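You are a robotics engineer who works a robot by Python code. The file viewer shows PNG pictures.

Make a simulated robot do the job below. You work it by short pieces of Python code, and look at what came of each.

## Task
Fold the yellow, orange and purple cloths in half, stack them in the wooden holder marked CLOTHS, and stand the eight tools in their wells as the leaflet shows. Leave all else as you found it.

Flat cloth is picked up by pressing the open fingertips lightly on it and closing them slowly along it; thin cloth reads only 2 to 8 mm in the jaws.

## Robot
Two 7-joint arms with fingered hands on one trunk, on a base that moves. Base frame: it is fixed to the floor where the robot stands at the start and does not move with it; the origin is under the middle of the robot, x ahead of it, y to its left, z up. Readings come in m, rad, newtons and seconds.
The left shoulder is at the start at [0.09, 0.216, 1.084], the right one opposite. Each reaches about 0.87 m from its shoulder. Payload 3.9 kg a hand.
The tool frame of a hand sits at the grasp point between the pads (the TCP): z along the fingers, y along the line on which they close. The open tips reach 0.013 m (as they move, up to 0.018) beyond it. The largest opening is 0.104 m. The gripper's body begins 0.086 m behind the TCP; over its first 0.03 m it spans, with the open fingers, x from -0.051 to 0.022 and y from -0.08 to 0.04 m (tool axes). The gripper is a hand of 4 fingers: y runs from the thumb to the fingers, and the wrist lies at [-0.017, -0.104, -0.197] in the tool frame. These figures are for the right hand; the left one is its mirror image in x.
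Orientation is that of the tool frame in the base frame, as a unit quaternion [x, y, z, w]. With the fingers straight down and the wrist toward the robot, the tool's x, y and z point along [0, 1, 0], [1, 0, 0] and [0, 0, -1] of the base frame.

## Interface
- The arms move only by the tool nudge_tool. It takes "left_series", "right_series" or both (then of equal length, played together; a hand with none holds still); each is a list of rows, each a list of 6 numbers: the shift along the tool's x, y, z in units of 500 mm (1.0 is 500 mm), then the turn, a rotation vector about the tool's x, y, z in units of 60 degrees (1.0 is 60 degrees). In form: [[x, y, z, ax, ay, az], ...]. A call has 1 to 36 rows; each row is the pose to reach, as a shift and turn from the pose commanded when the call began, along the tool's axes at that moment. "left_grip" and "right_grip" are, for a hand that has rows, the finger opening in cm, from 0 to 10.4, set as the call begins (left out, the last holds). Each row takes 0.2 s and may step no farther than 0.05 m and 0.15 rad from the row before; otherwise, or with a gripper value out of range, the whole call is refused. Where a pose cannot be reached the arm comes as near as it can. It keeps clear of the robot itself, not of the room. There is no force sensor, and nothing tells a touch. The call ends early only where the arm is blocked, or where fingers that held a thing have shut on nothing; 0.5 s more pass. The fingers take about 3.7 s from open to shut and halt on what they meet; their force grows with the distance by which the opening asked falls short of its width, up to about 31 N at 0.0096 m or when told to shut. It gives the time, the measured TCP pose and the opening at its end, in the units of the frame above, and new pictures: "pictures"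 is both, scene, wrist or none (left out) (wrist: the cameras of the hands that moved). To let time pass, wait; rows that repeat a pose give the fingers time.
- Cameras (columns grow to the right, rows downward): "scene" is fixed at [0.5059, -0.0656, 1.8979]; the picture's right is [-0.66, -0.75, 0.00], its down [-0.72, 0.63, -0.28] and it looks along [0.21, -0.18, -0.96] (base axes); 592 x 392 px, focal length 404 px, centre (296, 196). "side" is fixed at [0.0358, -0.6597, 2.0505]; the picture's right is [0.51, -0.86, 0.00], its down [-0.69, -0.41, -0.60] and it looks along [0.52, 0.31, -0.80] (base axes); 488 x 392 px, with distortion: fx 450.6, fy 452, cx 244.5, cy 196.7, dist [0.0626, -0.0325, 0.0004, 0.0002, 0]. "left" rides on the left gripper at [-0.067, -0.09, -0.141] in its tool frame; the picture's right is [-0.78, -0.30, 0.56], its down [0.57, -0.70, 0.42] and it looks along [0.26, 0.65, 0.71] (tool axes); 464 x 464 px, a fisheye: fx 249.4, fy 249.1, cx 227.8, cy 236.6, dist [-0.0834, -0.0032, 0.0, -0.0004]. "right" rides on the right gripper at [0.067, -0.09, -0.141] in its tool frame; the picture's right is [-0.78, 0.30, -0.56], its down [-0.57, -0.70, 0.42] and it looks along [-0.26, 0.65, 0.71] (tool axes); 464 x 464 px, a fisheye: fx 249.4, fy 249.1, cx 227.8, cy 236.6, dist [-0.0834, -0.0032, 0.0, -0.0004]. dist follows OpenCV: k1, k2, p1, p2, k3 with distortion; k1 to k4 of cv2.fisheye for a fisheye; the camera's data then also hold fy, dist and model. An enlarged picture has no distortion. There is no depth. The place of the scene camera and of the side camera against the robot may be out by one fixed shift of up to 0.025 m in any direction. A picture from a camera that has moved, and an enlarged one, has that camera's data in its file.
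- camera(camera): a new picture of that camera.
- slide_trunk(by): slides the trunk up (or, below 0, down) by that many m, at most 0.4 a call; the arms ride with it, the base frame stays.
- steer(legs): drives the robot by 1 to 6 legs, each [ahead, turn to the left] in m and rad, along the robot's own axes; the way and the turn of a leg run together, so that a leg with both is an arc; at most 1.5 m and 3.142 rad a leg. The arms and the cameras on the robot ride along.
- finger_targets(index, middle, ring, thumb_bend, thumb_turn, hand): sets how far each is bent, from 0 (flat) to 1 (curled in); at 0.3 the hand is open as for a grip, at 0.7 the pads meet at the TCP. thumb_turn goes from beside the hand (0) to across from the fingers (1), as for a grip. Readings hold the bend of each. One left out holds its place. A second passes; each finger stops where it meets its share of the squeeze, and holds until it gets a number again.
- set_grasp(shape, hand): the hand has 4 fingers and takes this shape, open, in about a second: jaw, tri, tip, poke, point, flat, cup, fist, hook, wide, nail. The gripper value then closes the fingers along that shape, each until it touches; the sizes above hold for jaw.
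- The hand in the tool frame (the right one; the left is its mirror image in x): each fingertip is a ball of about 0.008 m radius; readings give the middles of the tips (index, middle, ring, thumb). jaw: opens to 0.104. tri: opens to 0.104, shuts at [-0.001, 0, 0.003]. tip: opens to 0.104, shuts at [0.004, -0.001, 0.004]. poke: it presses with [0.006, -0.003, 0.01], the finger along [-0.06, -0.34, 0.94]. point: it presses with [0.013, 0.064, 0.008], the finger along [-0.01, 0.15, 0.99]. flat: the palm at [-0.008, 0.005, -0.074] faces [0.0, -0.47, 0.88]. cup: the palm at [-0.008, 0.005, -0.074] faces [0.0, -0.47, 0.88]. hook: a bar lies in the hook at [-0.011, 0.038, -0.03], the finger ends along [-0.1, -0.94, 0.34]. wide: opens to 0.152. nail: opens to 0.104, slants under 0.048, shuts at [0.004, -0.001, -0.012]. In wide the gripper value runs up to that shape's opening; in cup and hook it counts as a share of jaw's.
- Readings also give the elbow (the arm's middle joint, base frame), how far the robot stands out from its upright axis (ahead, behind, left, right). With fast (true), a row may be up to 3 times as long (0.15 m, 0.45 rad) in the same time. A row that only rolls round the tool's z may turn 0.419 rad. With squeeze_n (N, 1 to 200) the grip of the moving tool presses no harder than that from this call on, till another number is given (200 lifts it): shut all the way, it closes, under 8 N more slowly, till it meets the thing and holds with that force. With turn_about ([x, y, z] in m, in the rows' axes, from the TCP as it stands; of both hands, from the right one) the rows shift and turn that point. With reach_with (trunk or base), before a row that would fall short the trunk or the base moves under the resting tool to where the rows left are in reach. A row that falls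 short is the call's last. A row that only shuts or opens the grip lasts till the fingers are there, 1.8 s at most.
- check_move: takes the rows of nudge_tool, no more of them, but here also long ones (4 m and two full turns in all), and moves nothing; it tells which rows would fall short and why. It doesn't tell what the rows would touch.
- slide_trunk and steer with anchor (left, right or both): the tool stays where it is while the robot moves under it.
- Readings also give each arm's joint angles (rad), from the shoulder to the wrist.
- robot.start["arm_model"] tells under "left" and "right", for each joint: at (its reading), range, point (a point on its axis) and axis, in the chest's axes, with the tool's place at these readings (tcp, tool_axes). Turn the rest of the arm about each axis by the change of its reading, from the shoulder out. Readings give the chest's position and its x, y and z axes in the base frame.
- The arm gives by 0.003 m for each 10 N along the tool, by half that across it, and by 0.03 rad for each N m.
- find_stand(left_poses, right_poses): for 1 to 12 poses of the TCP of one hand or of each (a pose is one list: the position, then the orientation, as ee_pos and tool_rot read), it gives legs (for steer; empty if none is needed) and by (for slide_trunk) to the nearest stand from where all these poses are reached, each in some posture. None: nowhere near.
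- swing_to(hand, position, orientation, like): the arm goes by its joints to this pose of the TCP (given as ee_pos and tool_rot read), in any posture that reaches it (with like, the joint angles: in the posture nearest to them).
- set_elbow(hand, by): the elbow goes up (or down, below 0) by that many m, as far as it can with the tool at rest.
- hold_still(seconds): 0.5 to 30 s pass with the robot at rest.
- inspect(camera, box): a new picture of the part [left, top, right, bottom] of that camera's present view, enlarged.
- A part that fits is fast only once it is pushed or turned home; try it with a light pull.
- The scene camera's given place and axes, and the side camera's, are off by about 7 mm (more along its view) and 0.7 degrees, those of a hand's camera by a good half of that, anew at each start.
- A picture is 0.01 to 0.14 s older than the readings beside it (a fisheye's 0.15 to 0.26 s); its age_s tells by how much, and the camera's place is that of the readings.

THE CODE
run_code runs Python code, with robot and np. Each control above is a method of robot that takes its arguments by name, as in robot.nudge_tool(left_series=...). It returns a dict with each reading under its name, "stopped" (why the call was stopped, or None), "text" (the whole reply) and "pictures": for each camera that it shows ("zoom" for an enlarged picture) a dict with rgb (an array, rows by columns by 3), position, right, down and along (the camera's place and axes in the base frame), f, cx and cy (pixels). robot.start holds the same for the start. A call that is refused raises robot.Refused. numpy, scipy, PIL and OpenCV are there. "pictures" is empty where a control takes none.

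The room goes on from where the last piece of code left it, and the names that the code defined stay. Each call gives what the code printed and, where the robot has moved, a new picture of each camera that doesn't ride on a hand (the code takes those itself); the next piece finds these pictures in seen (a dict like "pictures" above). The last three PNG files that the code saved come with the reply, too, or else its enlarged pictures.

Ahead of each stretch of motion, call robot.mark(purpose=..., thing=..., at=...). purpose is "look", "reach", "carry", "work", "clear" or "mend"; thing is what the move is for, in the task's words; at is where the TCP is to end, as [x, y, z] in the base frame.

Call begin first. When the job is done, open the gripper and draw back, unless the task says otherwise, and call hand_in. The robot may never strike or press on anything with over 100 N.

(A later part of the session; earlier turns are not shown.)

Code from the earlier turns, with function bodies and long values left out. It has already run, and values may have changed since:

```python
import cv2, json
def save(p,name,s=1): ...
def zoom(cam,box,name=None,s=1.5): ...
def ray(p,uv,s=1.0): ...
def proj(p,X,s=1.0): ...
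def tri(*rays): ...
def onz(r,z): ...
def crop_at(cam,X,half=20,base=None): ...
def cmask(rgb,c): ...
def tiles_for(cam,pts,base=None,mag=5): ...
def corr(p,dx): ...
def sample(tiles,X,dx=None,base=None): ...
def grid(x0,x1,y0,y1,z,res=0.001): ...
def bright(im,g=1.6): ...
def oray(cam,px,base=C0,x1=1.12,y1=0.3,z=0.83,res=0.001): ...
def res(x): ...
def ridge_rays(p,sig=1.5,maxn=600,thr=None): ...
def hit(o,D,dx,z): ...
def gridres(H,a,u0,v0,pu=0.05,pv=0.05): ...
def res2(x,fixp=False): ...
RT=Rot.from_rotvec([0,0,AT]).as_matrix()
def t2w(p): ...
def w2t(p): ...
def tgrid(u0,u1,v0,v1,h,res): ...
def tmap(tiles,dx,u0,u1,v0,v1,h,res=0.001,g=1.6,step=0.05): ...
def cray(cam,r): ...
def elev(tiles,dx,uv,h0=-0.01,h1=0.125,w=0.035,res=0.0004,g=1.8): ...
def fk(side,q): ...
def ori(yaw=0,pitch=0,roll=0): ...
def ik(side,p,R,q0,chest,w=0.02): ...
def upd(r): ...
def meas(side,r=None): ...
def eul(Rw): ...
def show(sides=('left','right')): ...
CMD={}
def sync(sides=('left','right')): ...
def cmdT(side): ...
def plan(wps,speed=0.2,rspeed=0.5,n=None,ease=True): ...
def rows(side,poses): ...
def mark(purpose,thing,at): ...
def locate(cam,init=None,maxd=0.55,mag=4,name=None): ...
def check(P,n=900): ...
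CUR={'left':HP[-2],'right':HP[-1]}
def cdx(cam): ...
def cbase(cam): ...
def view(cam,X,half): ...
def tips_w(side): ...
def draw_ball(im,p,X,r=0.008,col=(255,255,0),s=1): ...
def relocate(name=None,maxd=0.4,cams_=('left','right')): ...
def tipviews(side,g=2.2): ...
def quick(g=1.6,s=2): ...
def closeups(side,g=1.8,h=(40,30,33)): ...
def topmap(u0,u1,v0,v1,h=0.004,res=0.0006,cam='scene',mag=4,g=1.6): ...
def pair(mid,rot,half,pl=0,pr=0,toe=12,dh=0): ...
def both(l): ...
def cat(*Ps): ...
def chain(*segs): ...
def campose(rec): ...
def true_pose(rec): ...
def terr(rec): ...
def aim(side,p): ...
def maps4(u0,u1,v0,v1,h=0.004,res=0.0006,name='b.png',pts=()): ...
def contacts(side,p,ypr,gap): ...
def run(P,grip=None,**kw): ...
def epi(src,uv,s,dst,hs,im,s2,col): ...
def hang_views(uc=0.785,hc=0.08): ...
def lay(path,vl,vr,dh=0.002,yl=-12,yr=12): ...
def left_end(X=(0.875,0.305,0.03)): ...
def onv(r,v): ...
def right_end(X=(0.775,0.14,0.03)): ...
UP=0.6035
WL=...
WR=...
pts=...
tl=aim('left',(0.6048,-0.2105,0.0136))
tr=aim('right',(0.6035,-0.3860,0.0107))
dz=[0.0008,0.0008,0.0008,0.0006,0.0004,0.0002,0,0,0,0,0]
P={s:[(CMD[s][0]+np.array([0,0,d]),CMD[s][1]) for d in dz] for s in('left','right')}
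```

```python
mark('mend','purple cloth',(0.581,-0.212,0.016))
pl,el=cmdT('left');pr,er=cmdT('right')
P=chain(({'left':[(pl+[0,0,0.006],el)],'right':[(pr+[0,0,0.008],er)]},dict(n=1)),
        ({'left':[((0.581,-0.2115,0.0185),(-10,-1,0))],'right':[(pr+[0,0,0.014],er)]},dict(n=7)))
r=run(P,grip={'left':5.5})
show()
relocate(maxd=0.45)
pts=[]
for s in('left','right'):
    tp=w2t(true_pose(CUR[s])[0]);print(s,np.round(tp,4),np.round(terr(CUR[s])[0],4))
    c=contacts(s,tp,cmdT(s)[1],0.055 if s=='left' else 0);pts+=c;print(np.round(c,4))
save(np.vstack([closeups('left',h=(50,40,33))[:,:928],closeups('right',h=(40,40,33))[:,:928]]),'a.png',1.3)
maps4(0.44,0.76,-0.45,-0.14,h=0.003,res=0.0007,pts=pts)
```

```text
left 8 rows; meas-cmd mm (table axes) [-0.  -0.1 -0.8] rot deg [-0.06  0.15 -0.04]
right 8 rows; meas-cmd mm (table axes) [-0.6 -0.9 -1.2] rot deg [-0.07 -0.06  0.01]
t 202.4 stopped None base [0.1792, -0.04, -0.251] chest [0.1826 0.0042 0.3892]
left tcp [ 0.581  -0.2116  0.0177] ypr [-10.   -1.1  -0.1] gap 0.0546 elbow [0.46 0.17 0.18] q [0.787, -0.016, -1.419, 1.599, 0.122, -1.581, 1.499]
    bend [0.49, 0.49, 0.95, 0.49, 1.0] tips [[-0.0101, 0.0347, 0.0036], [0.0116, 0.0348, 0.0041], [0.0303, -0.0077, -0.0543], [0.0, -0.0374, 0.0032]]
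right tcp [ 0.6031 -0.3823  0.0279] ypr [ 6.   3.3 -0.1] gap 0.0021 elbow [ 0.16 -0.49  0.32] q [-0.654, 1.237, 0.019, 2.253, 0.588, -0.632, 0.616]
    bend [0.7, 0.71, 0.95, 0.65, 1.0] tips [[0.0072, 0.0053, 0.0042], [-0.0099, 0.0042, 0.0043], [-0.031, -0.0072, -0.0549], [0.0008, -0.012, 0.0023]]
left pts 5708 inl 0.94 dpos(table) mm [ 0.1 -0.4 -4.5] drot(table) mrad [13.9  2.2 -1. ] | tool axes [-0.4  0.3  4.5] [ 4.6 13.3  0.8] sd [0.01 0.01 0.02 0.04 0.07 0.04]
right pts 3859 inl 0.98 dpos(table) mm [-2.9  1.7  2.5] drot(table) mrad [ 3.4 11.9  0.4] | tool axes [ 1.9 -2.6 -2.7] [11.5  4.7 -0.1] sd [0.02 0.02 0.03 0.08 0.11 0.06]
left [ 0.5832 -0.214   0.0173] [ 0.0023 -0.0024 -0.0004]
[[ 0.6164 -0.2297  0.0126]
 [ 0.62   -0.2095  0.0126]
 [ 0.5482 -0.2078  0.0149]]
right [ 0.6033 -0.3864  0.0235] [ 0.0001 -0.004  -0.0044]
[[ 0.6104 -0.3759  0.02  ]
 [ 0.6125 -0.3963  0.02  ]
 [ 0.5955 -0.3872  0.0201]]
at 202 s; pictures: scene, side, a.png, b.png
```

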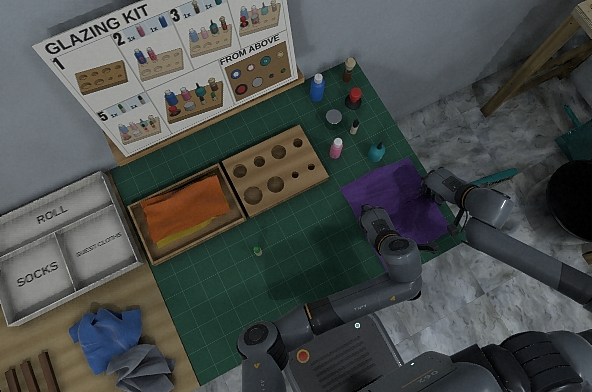

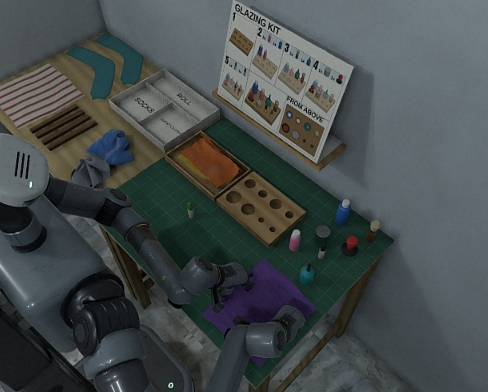

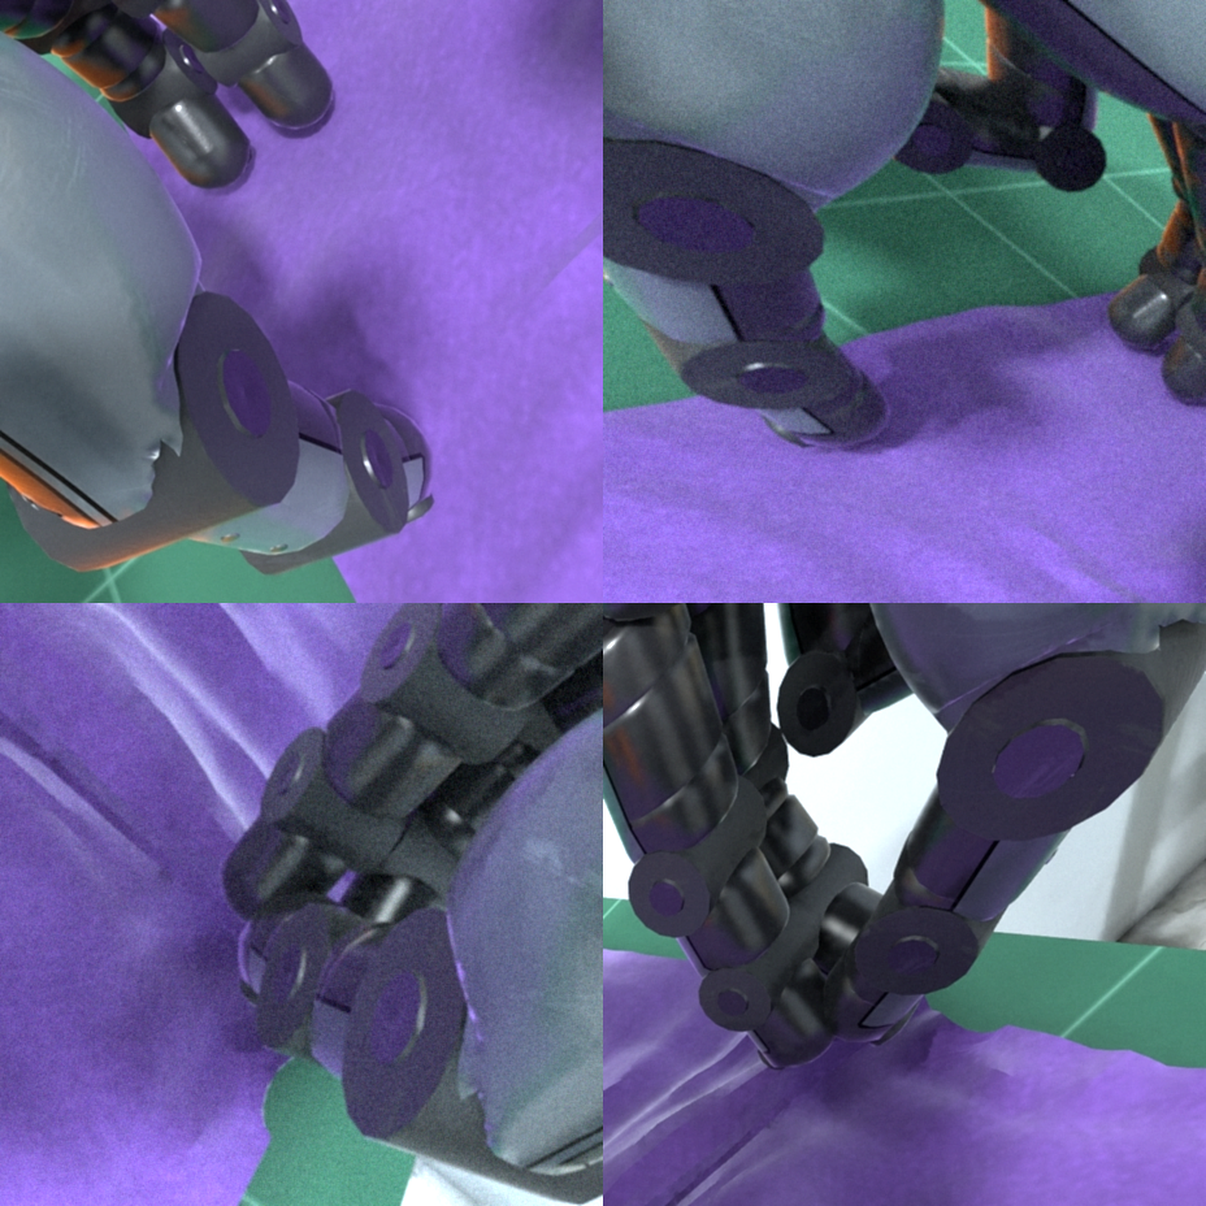

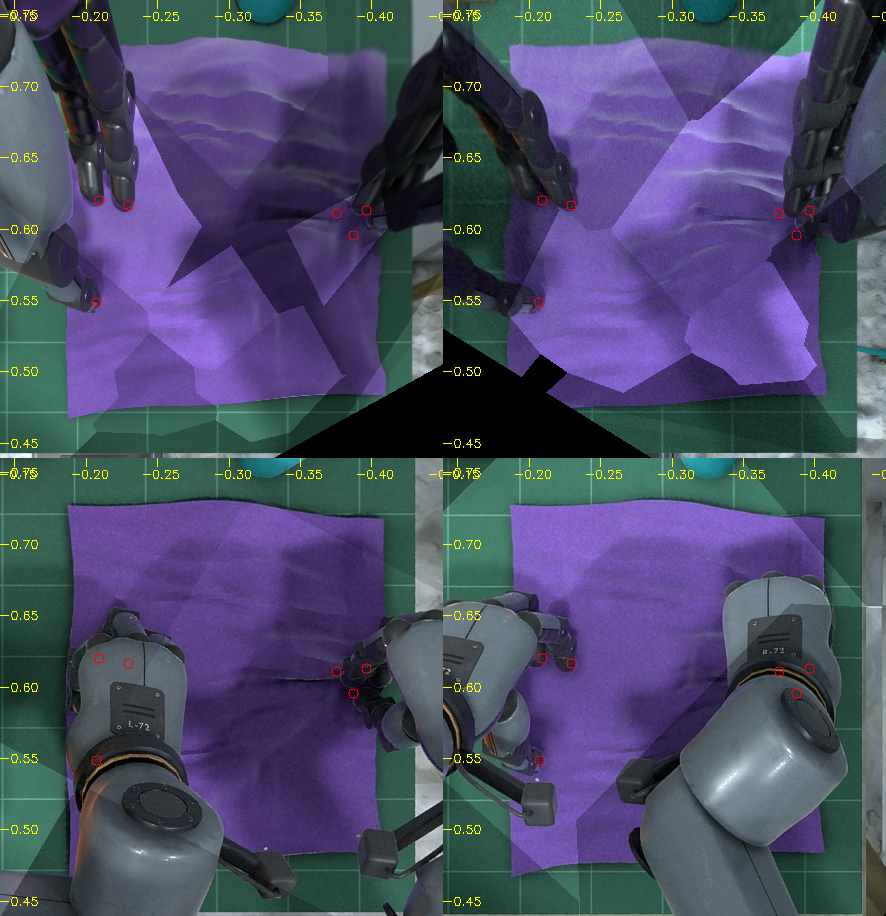

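```python
mark('work','purple cloth',(0.581,-0.212,0.012))
tl=aim('left',(0.5825,-0.2135,0.0120));print(tl)
r=run(plan({'left':[(tl,(-10,-1,0))]},n=2))
show(('left',))
relocate(maxd=0.45)
for s in('left',):
    tp=w2t(true_pose(CUR[s])[0]);print(s,np.round(tp,4),np.round(terr(CUR[s])[0],4))
q1=view('right',t2w([0.583,-0.214,0.008]),45);q2=view('left',t2w([0.60,-0.39,0.012]),28)
save(np.hstack([bright(q1['rgb'],1.8),bright(q2['rgb'],2.4)]),'a.png',1.6)
```

```text
[ 0.5803 -0.211   0.0132]
left 2 rows; meas-cmd mm (table axes) [ 0.2 -0.4  0.8] rot deg [-0.12 -0.25 -0.04]
STOPPED stopped in row 2 (right hand): the held thing left the tool; the commanded pose is now the measured one
t 204.0 stopped stopped in row 2 (right hand): the held thing left the tool; the commanded pose is now the measured one base [0.1792, -0.04, -0.251] chest [0.1825 0.0042 0.3892]
left tcp [ 0.5805 -0.2114  0.0141] ypr [-10.   -0.7  -0.1] gap 0.0551 elbow [0.46 0.17 0.18] q [0.782, -0.016, -1.428, 1.593, 0.112, -1.574, 1.506]
    bend [0.49, 0.49, 0.95, 0.49, 1.0] tips [[-0.0101, 0.0347, 0.0036], [0.0116, 0.0348, 0.0041], [0.0303, -0.0077, -0.0543], [0.0, -0.0374, 0.0032]]
left pts 5780 inl 0.94 dpos(table) mm [-0.7 -0.  -5. ] drot(table) mrad [14.1  2.2 -1.5] | tool axes [-0.1 -0.6  5. ] [ 4.7 13.5  1.4] sd [0.01 0.01 0.02 0.04 0.06 0.05]
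right pts 3615 inl 0.99 dpos(table) mm [-2.8  1.8  3.5] drot(table) mrad [ 3.1 11.9  0.4] | tool axes [ 2.  -2.4 -3.6] [11.5  4.4 -0.2] sd [0.02 0.02 0.03 0.09 0.11 0.06]
left [ 0.5819 -0.2136  0.0133] [ 0.0014 -0.0021 -0.0008]
at 204 s; pictures: scene, side, a.png
```

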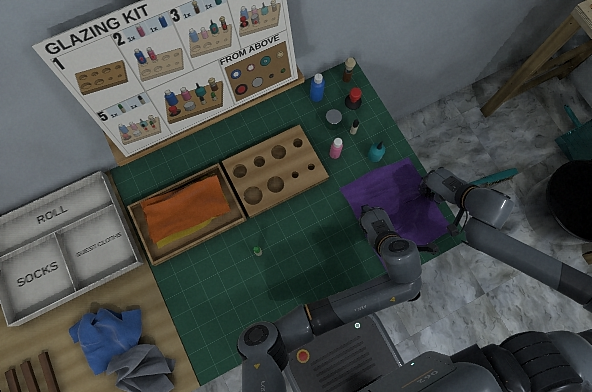

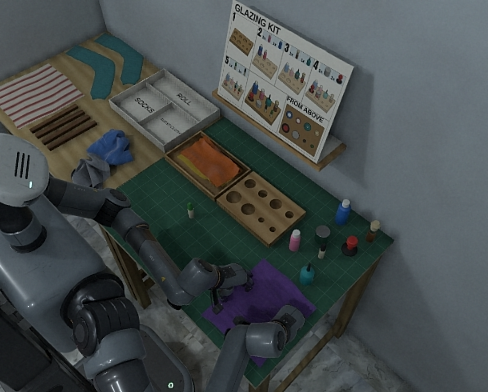

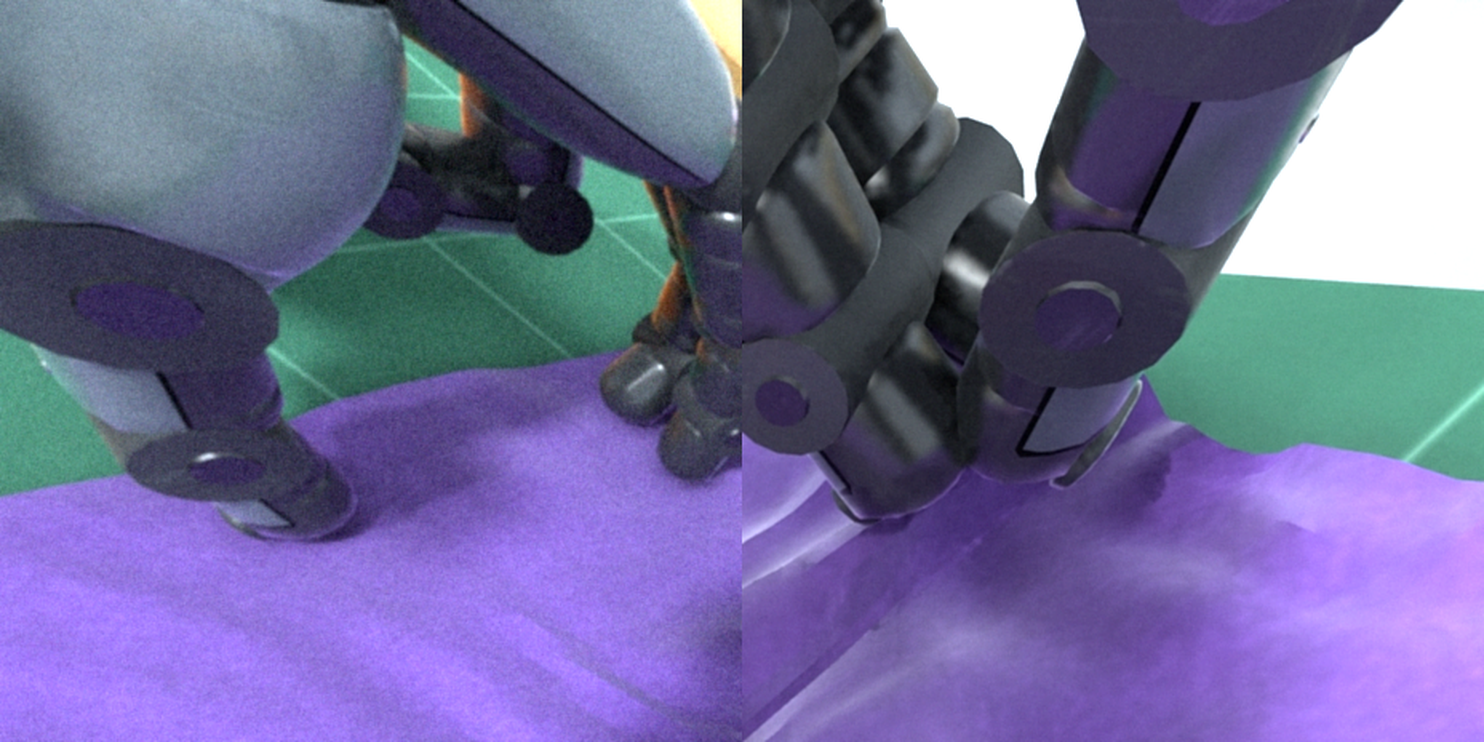

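```python
print(r['text'][:1800])
show()
ims=[]
for cam,half in (('side',12),('scene',12),('right',35)):
    q=view(cam,t2w((0.60,-0.39,0.012)),half)
    im=bright(q['rgb'],2.2).copy();ims.append(cv2.resize(im,(int(im.shape[1]*560/im.shape[0]),560),interpolation=cv2.INTER_CUBIC))
save(np.hstack(ims),'a.png')
```

```text
t: 204.0
left_ee_pos: [0.5084, -0.351, 0.8177]
left_tool_rot: [0.842, 0.54, -0.004, -0.005]
left_finger_gap: 0.0551
left_shape: tri
left_bend: [0.49, 0.49, 0.95, 0.49, 1.0]
left_fingertips: [[-0.0101, 0.0347, 0.0036], [0.0116, 0.0348, 0.0041], [0.0303, -0.0077, -0.0543], [0.0, -0.0374, 0.0032]]
left_joint angles: [0.782, -0.016, -1.428, 1.593, 0.112, -1.574, 1.506]
left_elbow: [0.4842, 0.0489, 0.986]
right_ee_pos: [0.4872, -0.522, 0.8315]
right_tool_rot: [0.758, 0.652, 0.018, 0.022]
right_finger_gap: 0.0
right_shape: tri
right_bend: [0.71, 0.71, 1.0, 0.71, 1.0]
right_fingertips: [[0.0072, 0.0053, 0.0042], [-0.0103, 0.0028, 0.0029], [-0.0301, -0.007, -0.0611], [-0.0003, -0.0064, 0.0023]]
right_joint angles: [-0.654, 1.237, 0.019, 2.253, 0.588, -0.632, 0.616]
right_elbow: [0.034, -0.511, 1.1188]
left joints allow a turn about the tool's z of: [2.793, -0.349]
trunk travel left (down, up): [-0.646, 0.294]
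robot x, y, heading: [0.1792, -0.04, -0.251]
stands out: [0.47, 0.24, 0.29, 0.57]
chest position: [0.1777, -0.042, 1.1928]
chest axes: [[0.9689, -0.2476, 0.0], [0.2476, 0.9689, 0.0001], [0.0, -0.0001, 1.0]]
stopped in row 2 (right hand): the held thing left the tool; the commanded pose is now the measured one
t 204.0 stopped stopped in row 2 (right hand): the held thing left the tool; the commanded pose is now the measured one base [0.1792, -0.04, -0.251] chest [0.1825 0.0042 0.3892]
left tcp [ 0.5805 -0.2114  0.0141] ypr [-10.   -0.7  -0.1] gap 0.0551 elbow [0.46 0.17 0.18] q [0.782, -0.016, -1.428, 1.593, 0.112, -1.574, 1.506]
    bend [0.49, 0.49, 0.95, 0.49, 1.0] tips [[-0.0101, 0.0347, 0.0036], [0.0116, 0.0348, 0.0041], [0.0303, -0.0077, -0.0543], [0.0, -0.0374, 0.0032]]
right tcp [ 0.6031 -0.3822  0.0279] ypr [ 6.   3.3 -0.1] gap 0.0 elbow [ 0.16 -0.49  0.32] q [-0.654, 1.237, 0.019, 2.253, 0.588, -0.632, 0.616]
    bend [0.71, 0.71, 1.0, 0.71, 1.0] tips [[0.0072, 0.0053, 0.0042], [-0.0103, 0.0028, 0.0029], [-0.0301, -0.007, -0.0611], [-0.0003, -0.0064, 0.0023]]
at 204 s; pictures: none, as the robot has not moved
```

```python
ims=[]
for cam,half in (('side',12),('scene',12),('right',35)):
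    q=view(cam,t2w((0.60,-0.39,0.012)),half)
    im=bright(q['rgb'],2.2).copy();ims.append(cv2.resize(im,(int(im.shape[1]*560/im.shape[0]),560),interpolation=cv2.INTER_CUBIC))
save(np.hstack(ims),'d.png')
```

```text
at 204 s; pictures: none, as the robot has not moved
```

```python
import os
print(os.getcwd(),[(f,os.path.getsize(f)) for f in os.listdir('.') if f.endswith('.png')])
save(ims[0],'a.png');save(ims[1],'b.png');save(ims[2],'c.png')
```

```text
/workdir/runs/start0 [('a.png', 1603382), ('c.png', 826685), ('d.png', 1602311), ('b.png', 1148793)]
at 204 s; pictures: a.png, b.png, c.png
```

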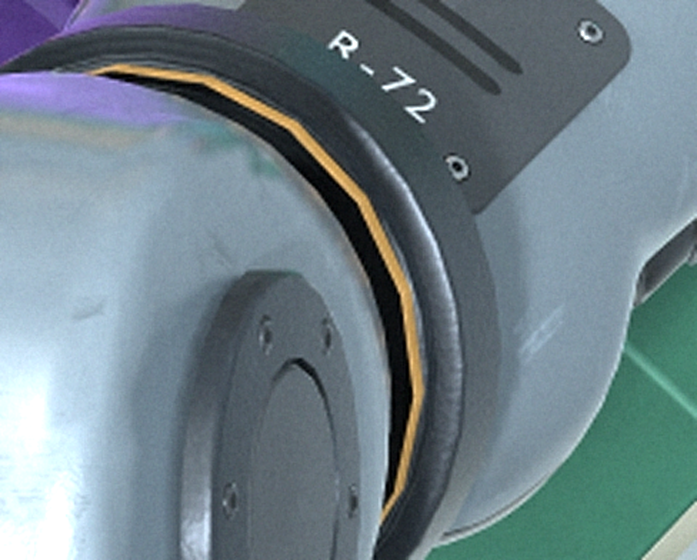

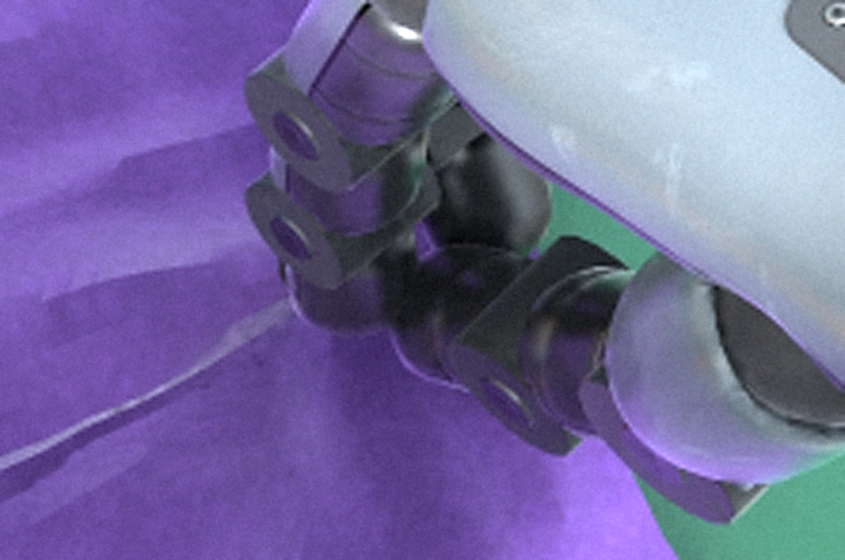

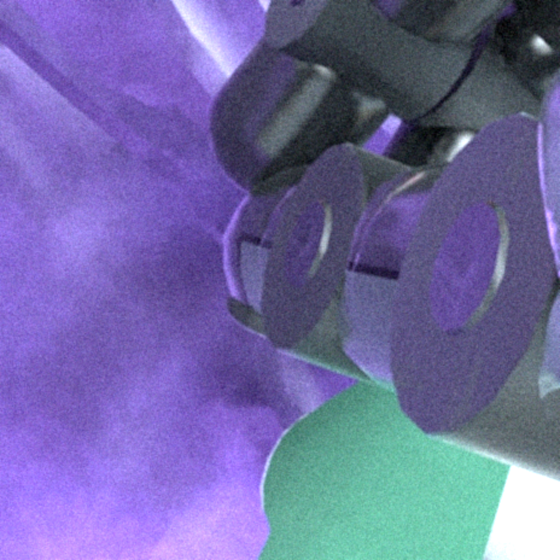

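```python
sync()
print(cmdT('left'),cmdT('right'))
P={'left':[(t2w((0.5803,-0.2112,0.0132)),RT@ori(-10,-1,0))]*11}
r=run(P,grip=0)
show(('left',))
relocate(maxd=0.45)
print(np.round(w2t(true_pose(CUR['left'])[0]),4))
save(closeups('left',h=(40,40,33))[:,:928],'a.png',1.3)
maps4(0.44,0.76,-0.45,-0.14,h=0.003,res=0.0007)
```

```text
(array([ 0.5805, -0.2114,  0.0141]), array([-10.0447,  -0.7295,  -0.0765])) (array([ 0.6031, -0.3822,  0.0279]), array([ 6.013 ,  3.256 , -0.0803]))
left 11 rows; meas-cmd mm (table axes) [ 0.  -0.3  0.7] rot deg [-0.05 -0.01 -0.14]
t 206.7 stopped None base [0.1792, -0.04, -0.251] chest [0.1825 0.0043 0.3892]
left tcp [ 0.5803 -0.2115  0.0139] ypr [-10.1  -1.   -0.1] gap 0.0018 elbow [0.46 0.17 0.18] q [0.782, -0.017, -1.424, 1.592, 0.117, -1.576, 1.503]
    bend [0.55, 0.71, 0.95, 0.7, 1.0] tips [[-0.009, 0.0287, 0.0045], [0.0111, 0.0023, 0.0049], [0.0303, -0.0077, -0.0543], [-0.0002, -0.0064, 0.0045]]
left pts 5924 inl 0.95 dpos(table) mm [-0.9 -0.  -4.9] drot(table) mrad [13.9  2.6 -1.4] | tool axes [-0.2 -0.8  4.9] [ 5.  13.2  1.1] sd [0.01 0.01 0.02 0.04 0.06 0.05]
right pts 4083 inl 0.99 dpos(table) mm [-2.8  1.7  3.5] drot(table) mrad [ 3.3 11.6  0.4] | tool axes [ 2.  -2.4 -3.7] [11.2  4.5 -0.2] sd [0.02 0.02 0.03 0.08 0.11 0.05]
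[ 0.5815 -0.2135  0.013 ]
at 207 s; pictures: scene, side, a.png, b.png
```

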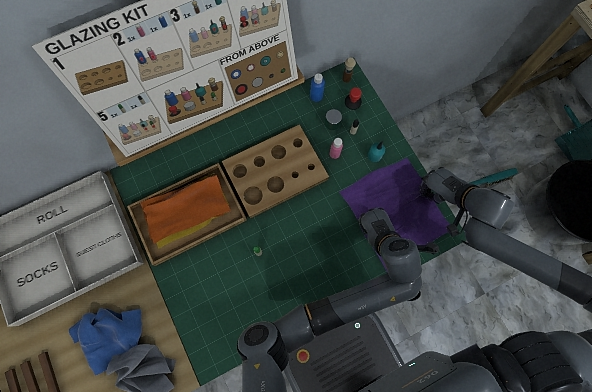

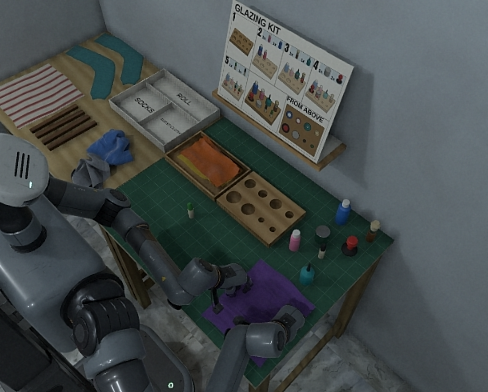

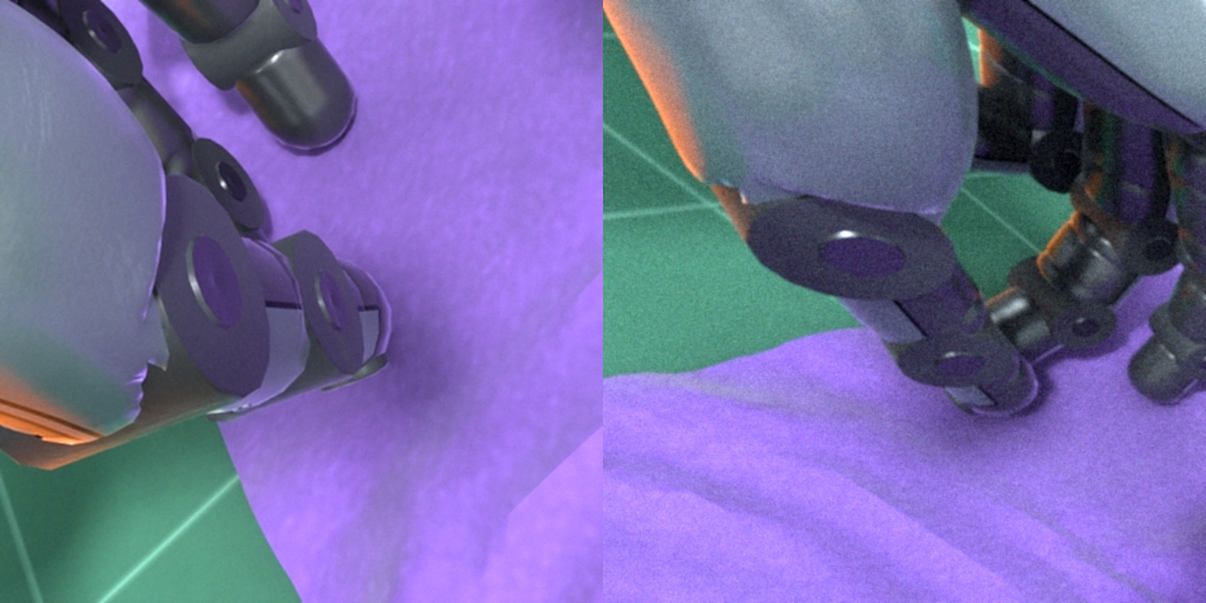

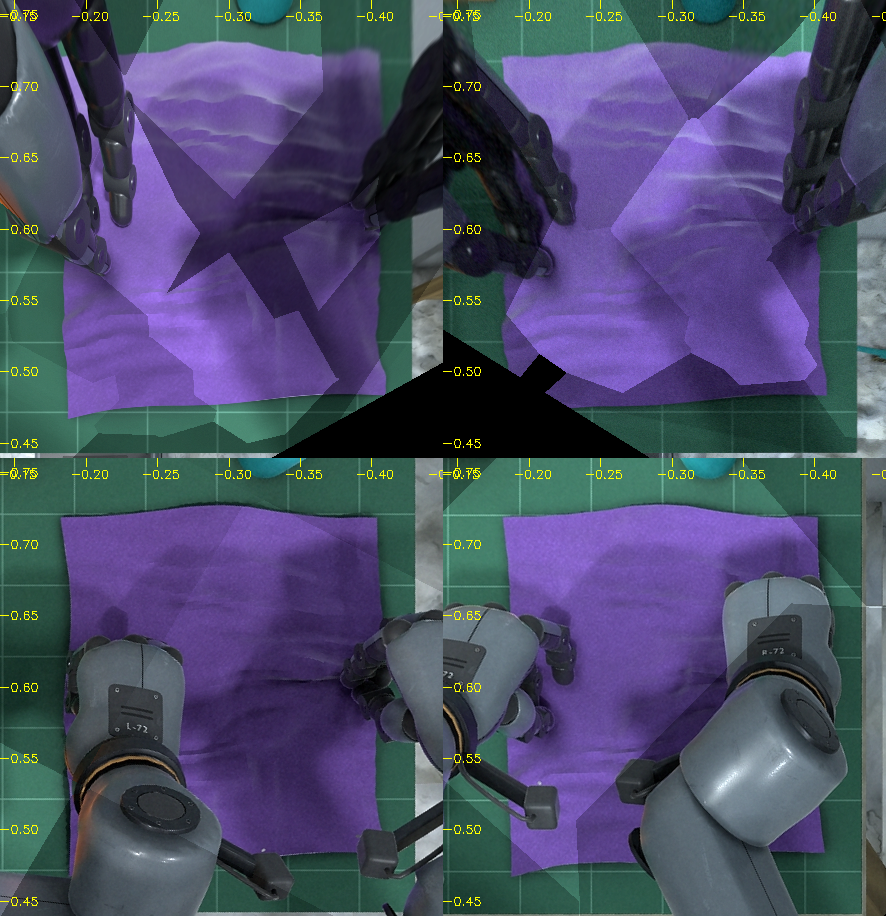

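```python
mark('mend','purple cloth',(0.569,-0.212,0.016))
pl,el=cmdT('left');pr,er=cmdT('right')
P=chain(({'left':[(pl+[0,0,0.006],el)],'right':[(pr+[0,0,0.008],er)]},dict(n=1)),
        ({'left':[((0.568,-0.2085,0.0175),(-8,-0.8,0))],'right':[(pr+[0,0.002,0.024],er)]},dict(n=7)))
r=run(P,grip={'left':7.0})
show()
relocate(maxd=0.45)
pts=[]
for s in('left','right'):
    tp=w2t(true_pose(CUR[s])[0]);print(s,np.round(tp,4),np.round(terr(CUR[s])[0],4))
    c=contacts(s,tp,cmdT(s)[1],0.07 if s=='left' else 0);pts+=c;print(np.round(c,4))
save(np.vstack([closeups('left',h=(50,45,33))[:,:928],closeups('right',h=(40,40,33))[:,:928]]),'a.png',1.3)
maps4(0.44,0.76,-0.45,-0.14,h=0.003,res=0.0007,pts=pts)
```

```text
left 8 rows; meas-cmd mm (table axes) [-0.2 -0.1 -0.5] rot deg [-0.08 -0.06 -0.39]
right 8 rows; meas-cmd mm (table axes) [-0.3 -0.2 -0.6] rot deg [-0.03  0.16 -0.  ]
t 208.8 stopped None base [0.1792, -0.04, -0.251] chest [0.1827 0.0041 0.3892]
left tcp [ 0.5678 -0.2086  0.017 ] ypr [-8.4 -0.7 -0.1] gap 0.0694 elbow [0.45 0.17 0.18] q [0.759, -0.021, -1.436, 1.625, 0.089, -1.625, 1.536]
    bend [0.43, 0.43, 0.95, 0.44, 0.99] tips [[-0.011, 0.0425, 0.0045], [0.0107, 0.0431, 0.0023], [0.0303, -0.0077, -0.0543], [0.0001, -0.0443, 0.0033]]
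right tcp [ 0.6028 -0.3804  0.0513] ypr [ 6.   3.1 -0.1] gap 0.0 elbow [ 0.16 -0.49  0.33] q [-0.705, 1.272, 0.11, 2.304, 0.646, -0.66, 0.618]
    bend [0.7, 0.71, 0.98, 0.7, 1.0] tips [[0.007, 0.0047, 0.0034], [-0.0114, 0.0022, 0.0046], [-0.0307, -0.0051, -0.0594], [0.0003, -0.0059, 0.002]]
left pts 5844 inl 0.94 dpos(table) mm [-0.3 -0.9 -4.8] drot(table) mrad [13.9  2.5 -1.2] | tool axes [-0.9 -0.1  4.8] [ 4.5 13.4  1. ] sd [0.01 0.01 0.02 0.04 0.06 0.05]
right pts 3390 inl 0.99 dpos(table) mm [-2.7  1.5  4. ] drot(table) mrad [ 3.  11.6 -0. ] | tool axes [ 1.8 -2.3 -4.1] [11.2  4.2  0.2] sd [0.03 0.03 0.04 0.13 0.14 0.06]
left [ 0.5698 -0.2113  0.0167] [ 0.002  -0.0026 -0.0003]
[[ 0.611  -0.2268  0.0121]
 [ 0.6138 -0.2065  0.0121]
 [ 0.5272 -0.2053  0.0143]]
right [ 0.603  -0.3849  0.0483] [ 0.0001 -0.0044 -0.003 ]
[[ 0.6101 -0.3744  0.0448]
 [ 0.6123 -0.3948  0.0448]
 [ 0.5952 -0.3857  0.0449]]
at 209 s; pictures: scene, side, a.png, b.png
```

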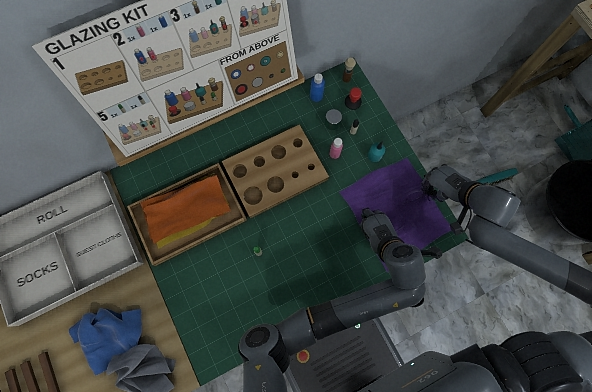

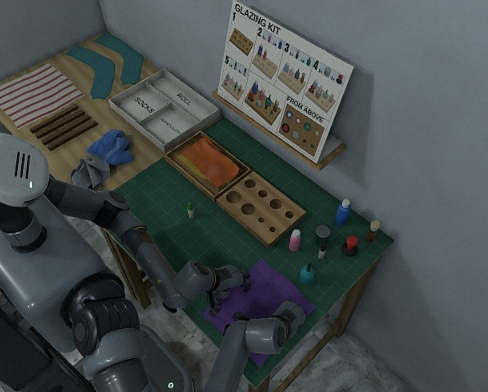

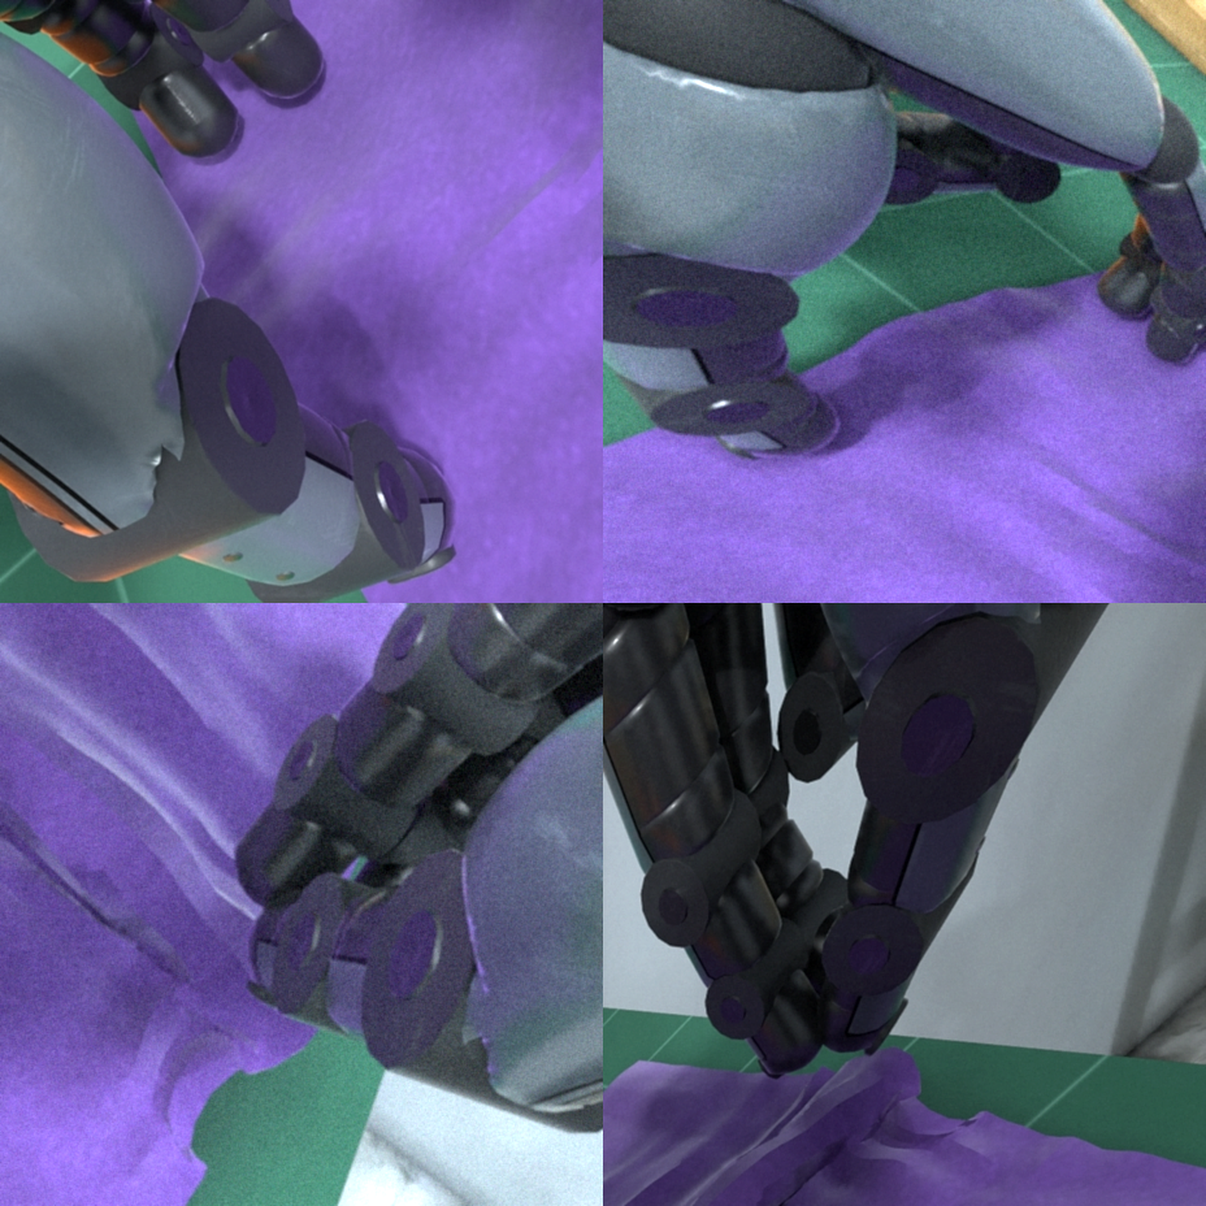

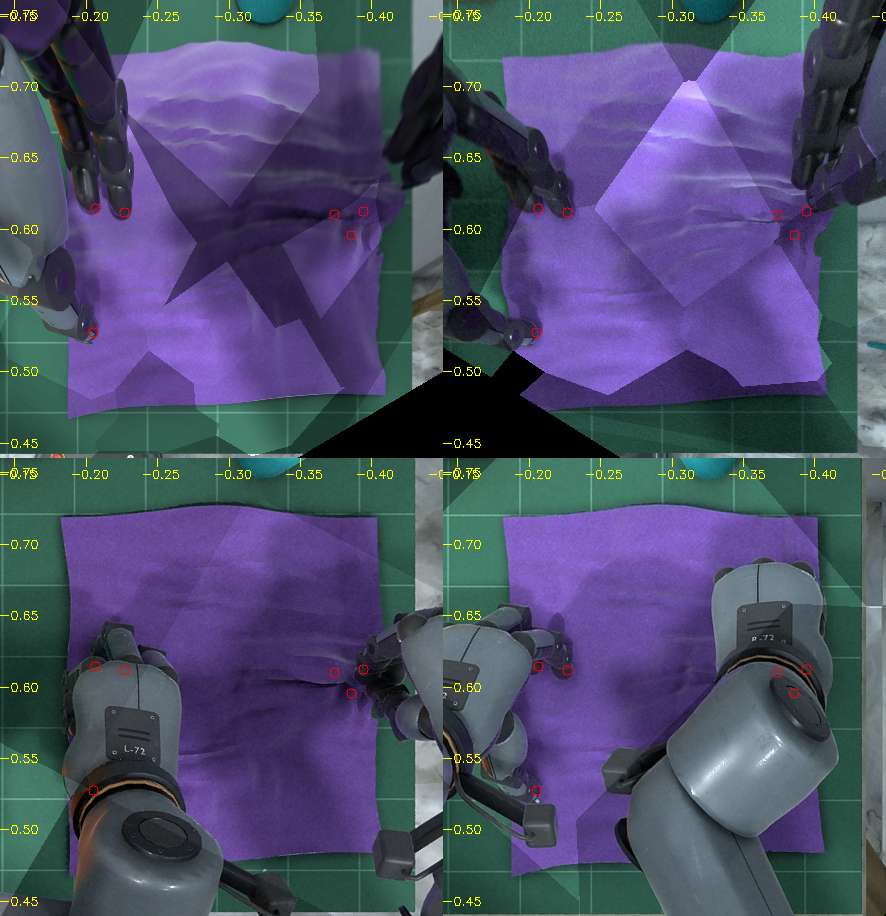

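```python
mark('mend','purple cloth',(0.606,-0.384,0.013))
tl=aim('left',(0.5695,-0.2115,0.0127));tr=aim('right',(0.606,-0.3835,0.0115));print(tl,tr)
pr,er=cmdT('right');pl,el=cmdT('left')
P=chain(({'left':[(pl,el)],'right':[(pr+[0.002,0,-0.008],(6,1,0))]},dict(n=3)),
        ({'left':[(tl,(-8,-0.8,0))],'right':[(tr,(6,0.5,0))]},dict(n=5)))
r=run(P,grip={'right':3.8})
show()
relocate(maxd=0.45)
pts=[]
for s in('left','right'):
    tp=w2t(true_pose(CUR[s])[0]);print(s,np.round(tp,4),np.round(terr(CUR[s])[0],4))
    c=contacts(s,tp,cmdT(s)[1],0.07 if s=='left' else 0.038);pts+=c
save(np.vstack([closeups('left',h=(50,50,33))[:,:928],closeups('right',h=(40,40,33))[:,:928]]),'a.png',1.3)
```

```text
[ 0.5677 -0.2087  0.0135] [ 0.6061 -0.3789  0.0151]
left 8 rows; meas-cmd mm (table axes) [-0.1 -0.1 -0. ] rot deg [-0.15 -0.14 -0.23]
right 8 rows; meas-cmd mm (table axes) [-0.6  0.6  0. ] rot deg [0.17 0.21 0.01]
t 210.8 stopped None base [0.1792, -0.04, -0.251] chest [0.1825 0.0043 0.3892]
left tcp [ 0.5676 -0.2088  0.0135] ypr [-8.2 -0.6 -0.1] gap 0.0694 elbow [0.45 0.17 0.18] q [0.756, -0.021, -1.443, 1.616, 0.084, -1.616, 1.539]
    bend [0.43, 0.43, 0.95, 0.43, 0.99] tips [[-0.011, 0.0425, 0.0045], [0.0116, 0.0437, 0.0037], [0.0303, -0.0077, -0.0543], [0.0001, -0.0443, 0.0033]]
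right tcp [ 0.6055 -0.3782  0.0151] ypr [6.  0.3 0.2] gap 0.0367 elbow [ 0.18 -0.49  0.31] q [-0.578, 1.262, -0.054, 2.224, 0.618, -0.668, 0.625]
    bend [0.56, 0.55, 0.95, 0.57, 1.0] tips [[0.0087, 0.026, 0.0033], [-0.011, 0.0263, 0.0043], [-0.0309, -0.0068, -0.054], [0.0002, -0.0277, 0.0035]]
left pts 5929 inl 0.95 dpos(table) mm [-0.6 -0.3 -4.9] drot(table) mrad [13.8  3.8 -1.4] | tool axes [-0.3 -0.5  4.9] [ 5.7 13.1  1.3] sd [0.01 0.01 0.02 0.04 0.06 0.05]
right pts 3155 inl 0.99 dpos(table) mm [-2.7  2.3  3.7] drot(table) mrad [ 2.9 11.2  0.8] | tool axes [ 2.6 -2.4 -3.7] [10.9  4.1 -0.7] sd [0.03 0.03 0.03 0.12 0.11 0.07]
left [ 0.5691 -0.2109  0.0128] [ 0.0015 -0.0021 -0.0006]
right [ 0.6056 -0.3818  0.0118] [ 0.0002 -0.0036 -0.0032]
at 211 s; pictures: scene, side, a.png
```

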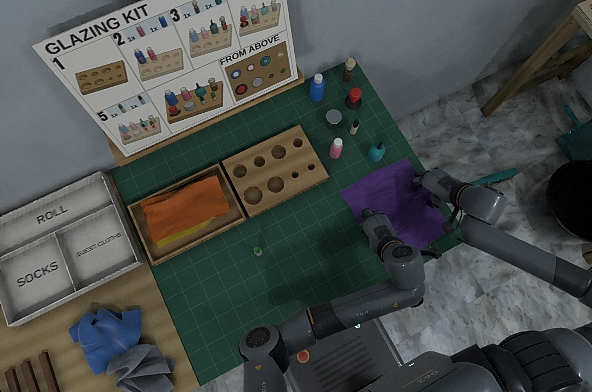

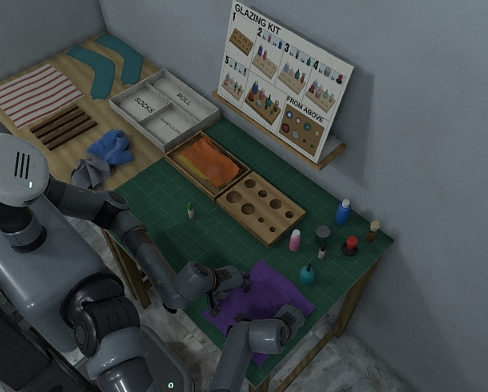

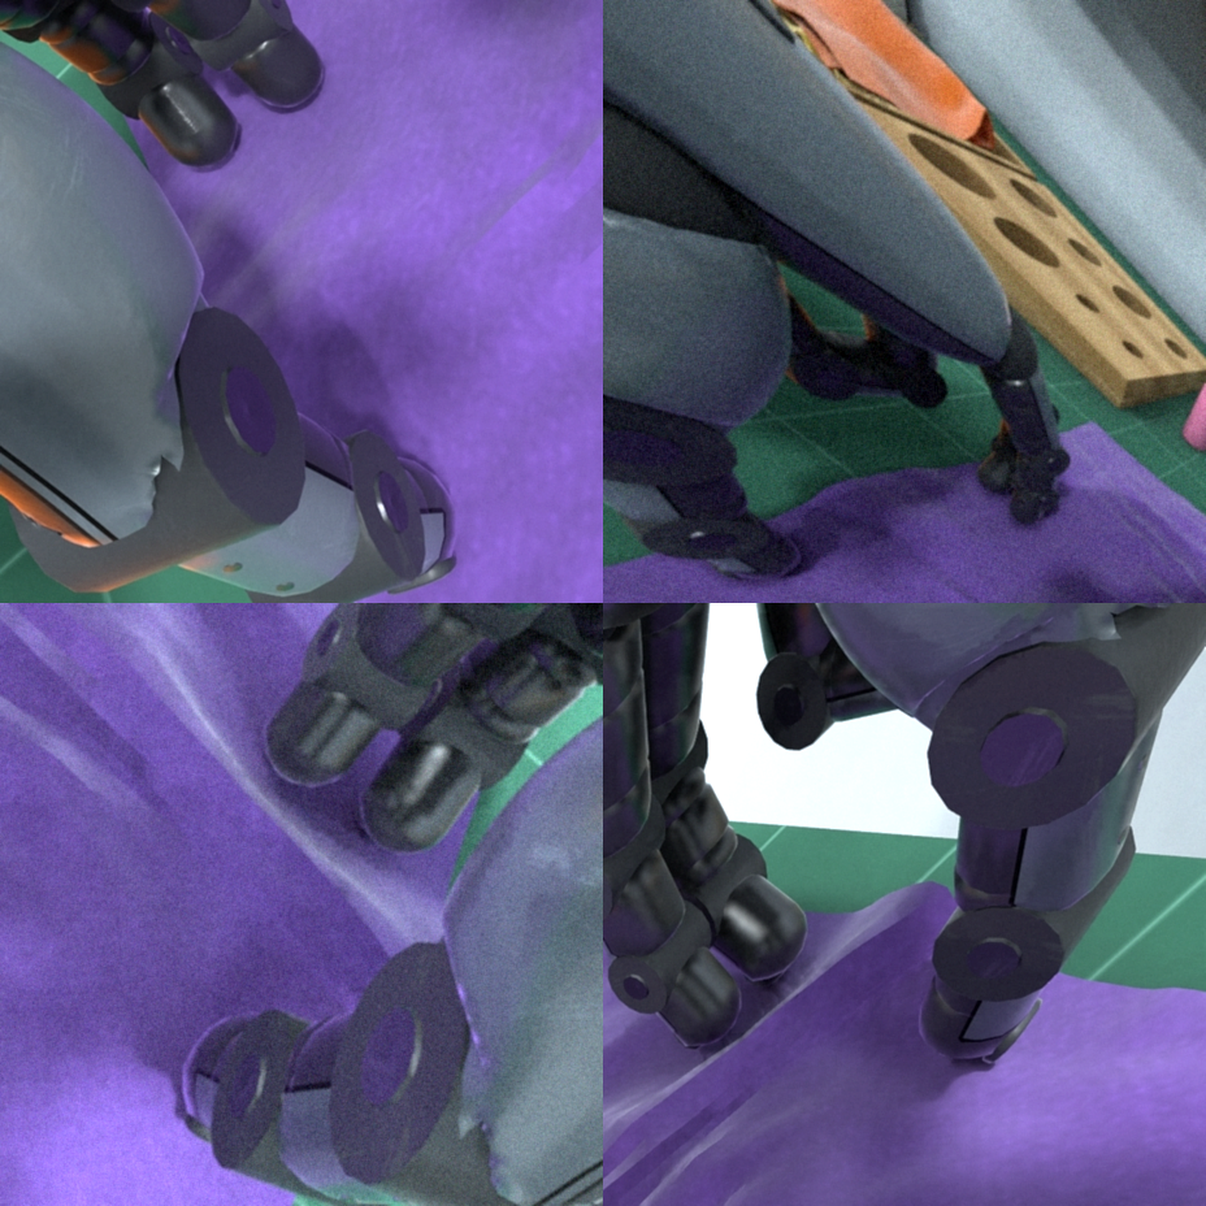

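```python
mark('work','purple cloth',(0.569,-0.211,0.013))
P={'left':[(CMD['left'][0]+np.array([0,0,-0.0004]),CMD['left'][1])]*13,'right':[(CMD['right'][0]+np.array([0,0,-0.0008]),CMD['right'][1])]*13}
r=run(P,grip=0)
show()
relocate(maxd=0.45)
for s in('left','right'):
    tp=w2t(true_pose(CUR[s])[0]);print(s,np.round(tp,4))
save(np.vstack([closeups('left',h=(40,40,33))[:,:928],closeups('right',h=(40,40,33))[:,:928]]),'a.png',1.3)
maps4(0.44,0.76,-0.45,-0.14,h=0.003,res=0.0007)
```

```text
left 13 rows; meas-cmd mm (table axes) [-1.2  0.1  1.2] rot deg [-0.    0.19  0.09]
right 13 rows; meas-cmd mm (table axes) [0.5 0.9 2.8] rot deg [0.19 0.05 0.01]
t 217.2 stopped None base [0.1792, -0.04, -0.251] chest [0.1815 0.0048 0.389 ]
left tcp [ 0.5665 -0.2086  0.0143] ypr [-7.9 -1.  -0. ] gap 0.0 elbow [0.45 0.17 0.18] q [0.756, -0.028, -1.438, 1.611, 0.089, -1.625, 1.539]
    bend [0.69, 0.69, 1.0, 0.7, 1.0] tips [[-0.0076, 0.0098, 0.0038], [0.0111, 0.008, 0.0057], [0.0304, -0.0044, -0.0654], [0.0009, -0.0043, 0.0041]]
right tcp [ 0.6066 -0.3779  0.0171] ypr [6.  0.5 0.2] gap 0.0 elbow [ 0.18 -0.49  0.31] q [-0.574, 1.265, -0.052, 2.222, 0.623, -0.667, 0.625]
    bend [0.72, 0.71, 1.0, 0.7, 1.0] tips [[0.0072, 0.0006, 0.0025], [-0.011, 0.0028, 0.0056], [-0.0297, -0.0043, -0.0644], [-0.0022, -0.0048, 0.0037]]
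left pts 6156 inl 0.94 dpos(table) mm [-0.9 -0.3 -4.8] drot(table) mrad [14.   2.9 -1.7] | tool axes [-0.4 -0.8  4.8] [ 4.8 13.5  1.4] sd [0.01 0.01 0.02 0.04 0.07 0.05]
right pts 3417 inl 0.99 dpos(table) mm [-2.7  2.   3.5] drot(table) mrad [ 2.9 11.9  0.9] | tool axes [ 2.3 -2.5 -3.5] [11.5  4.2 -0.8] sd [0.02 0.03 0.02 0.1  0.1  0.07]
left [ 0.568  -0.2107  0.0138]
right [ 0.6065 -0.3818  0.0136]
at 217 s; pictures: scene, side, a.png, b.png
```

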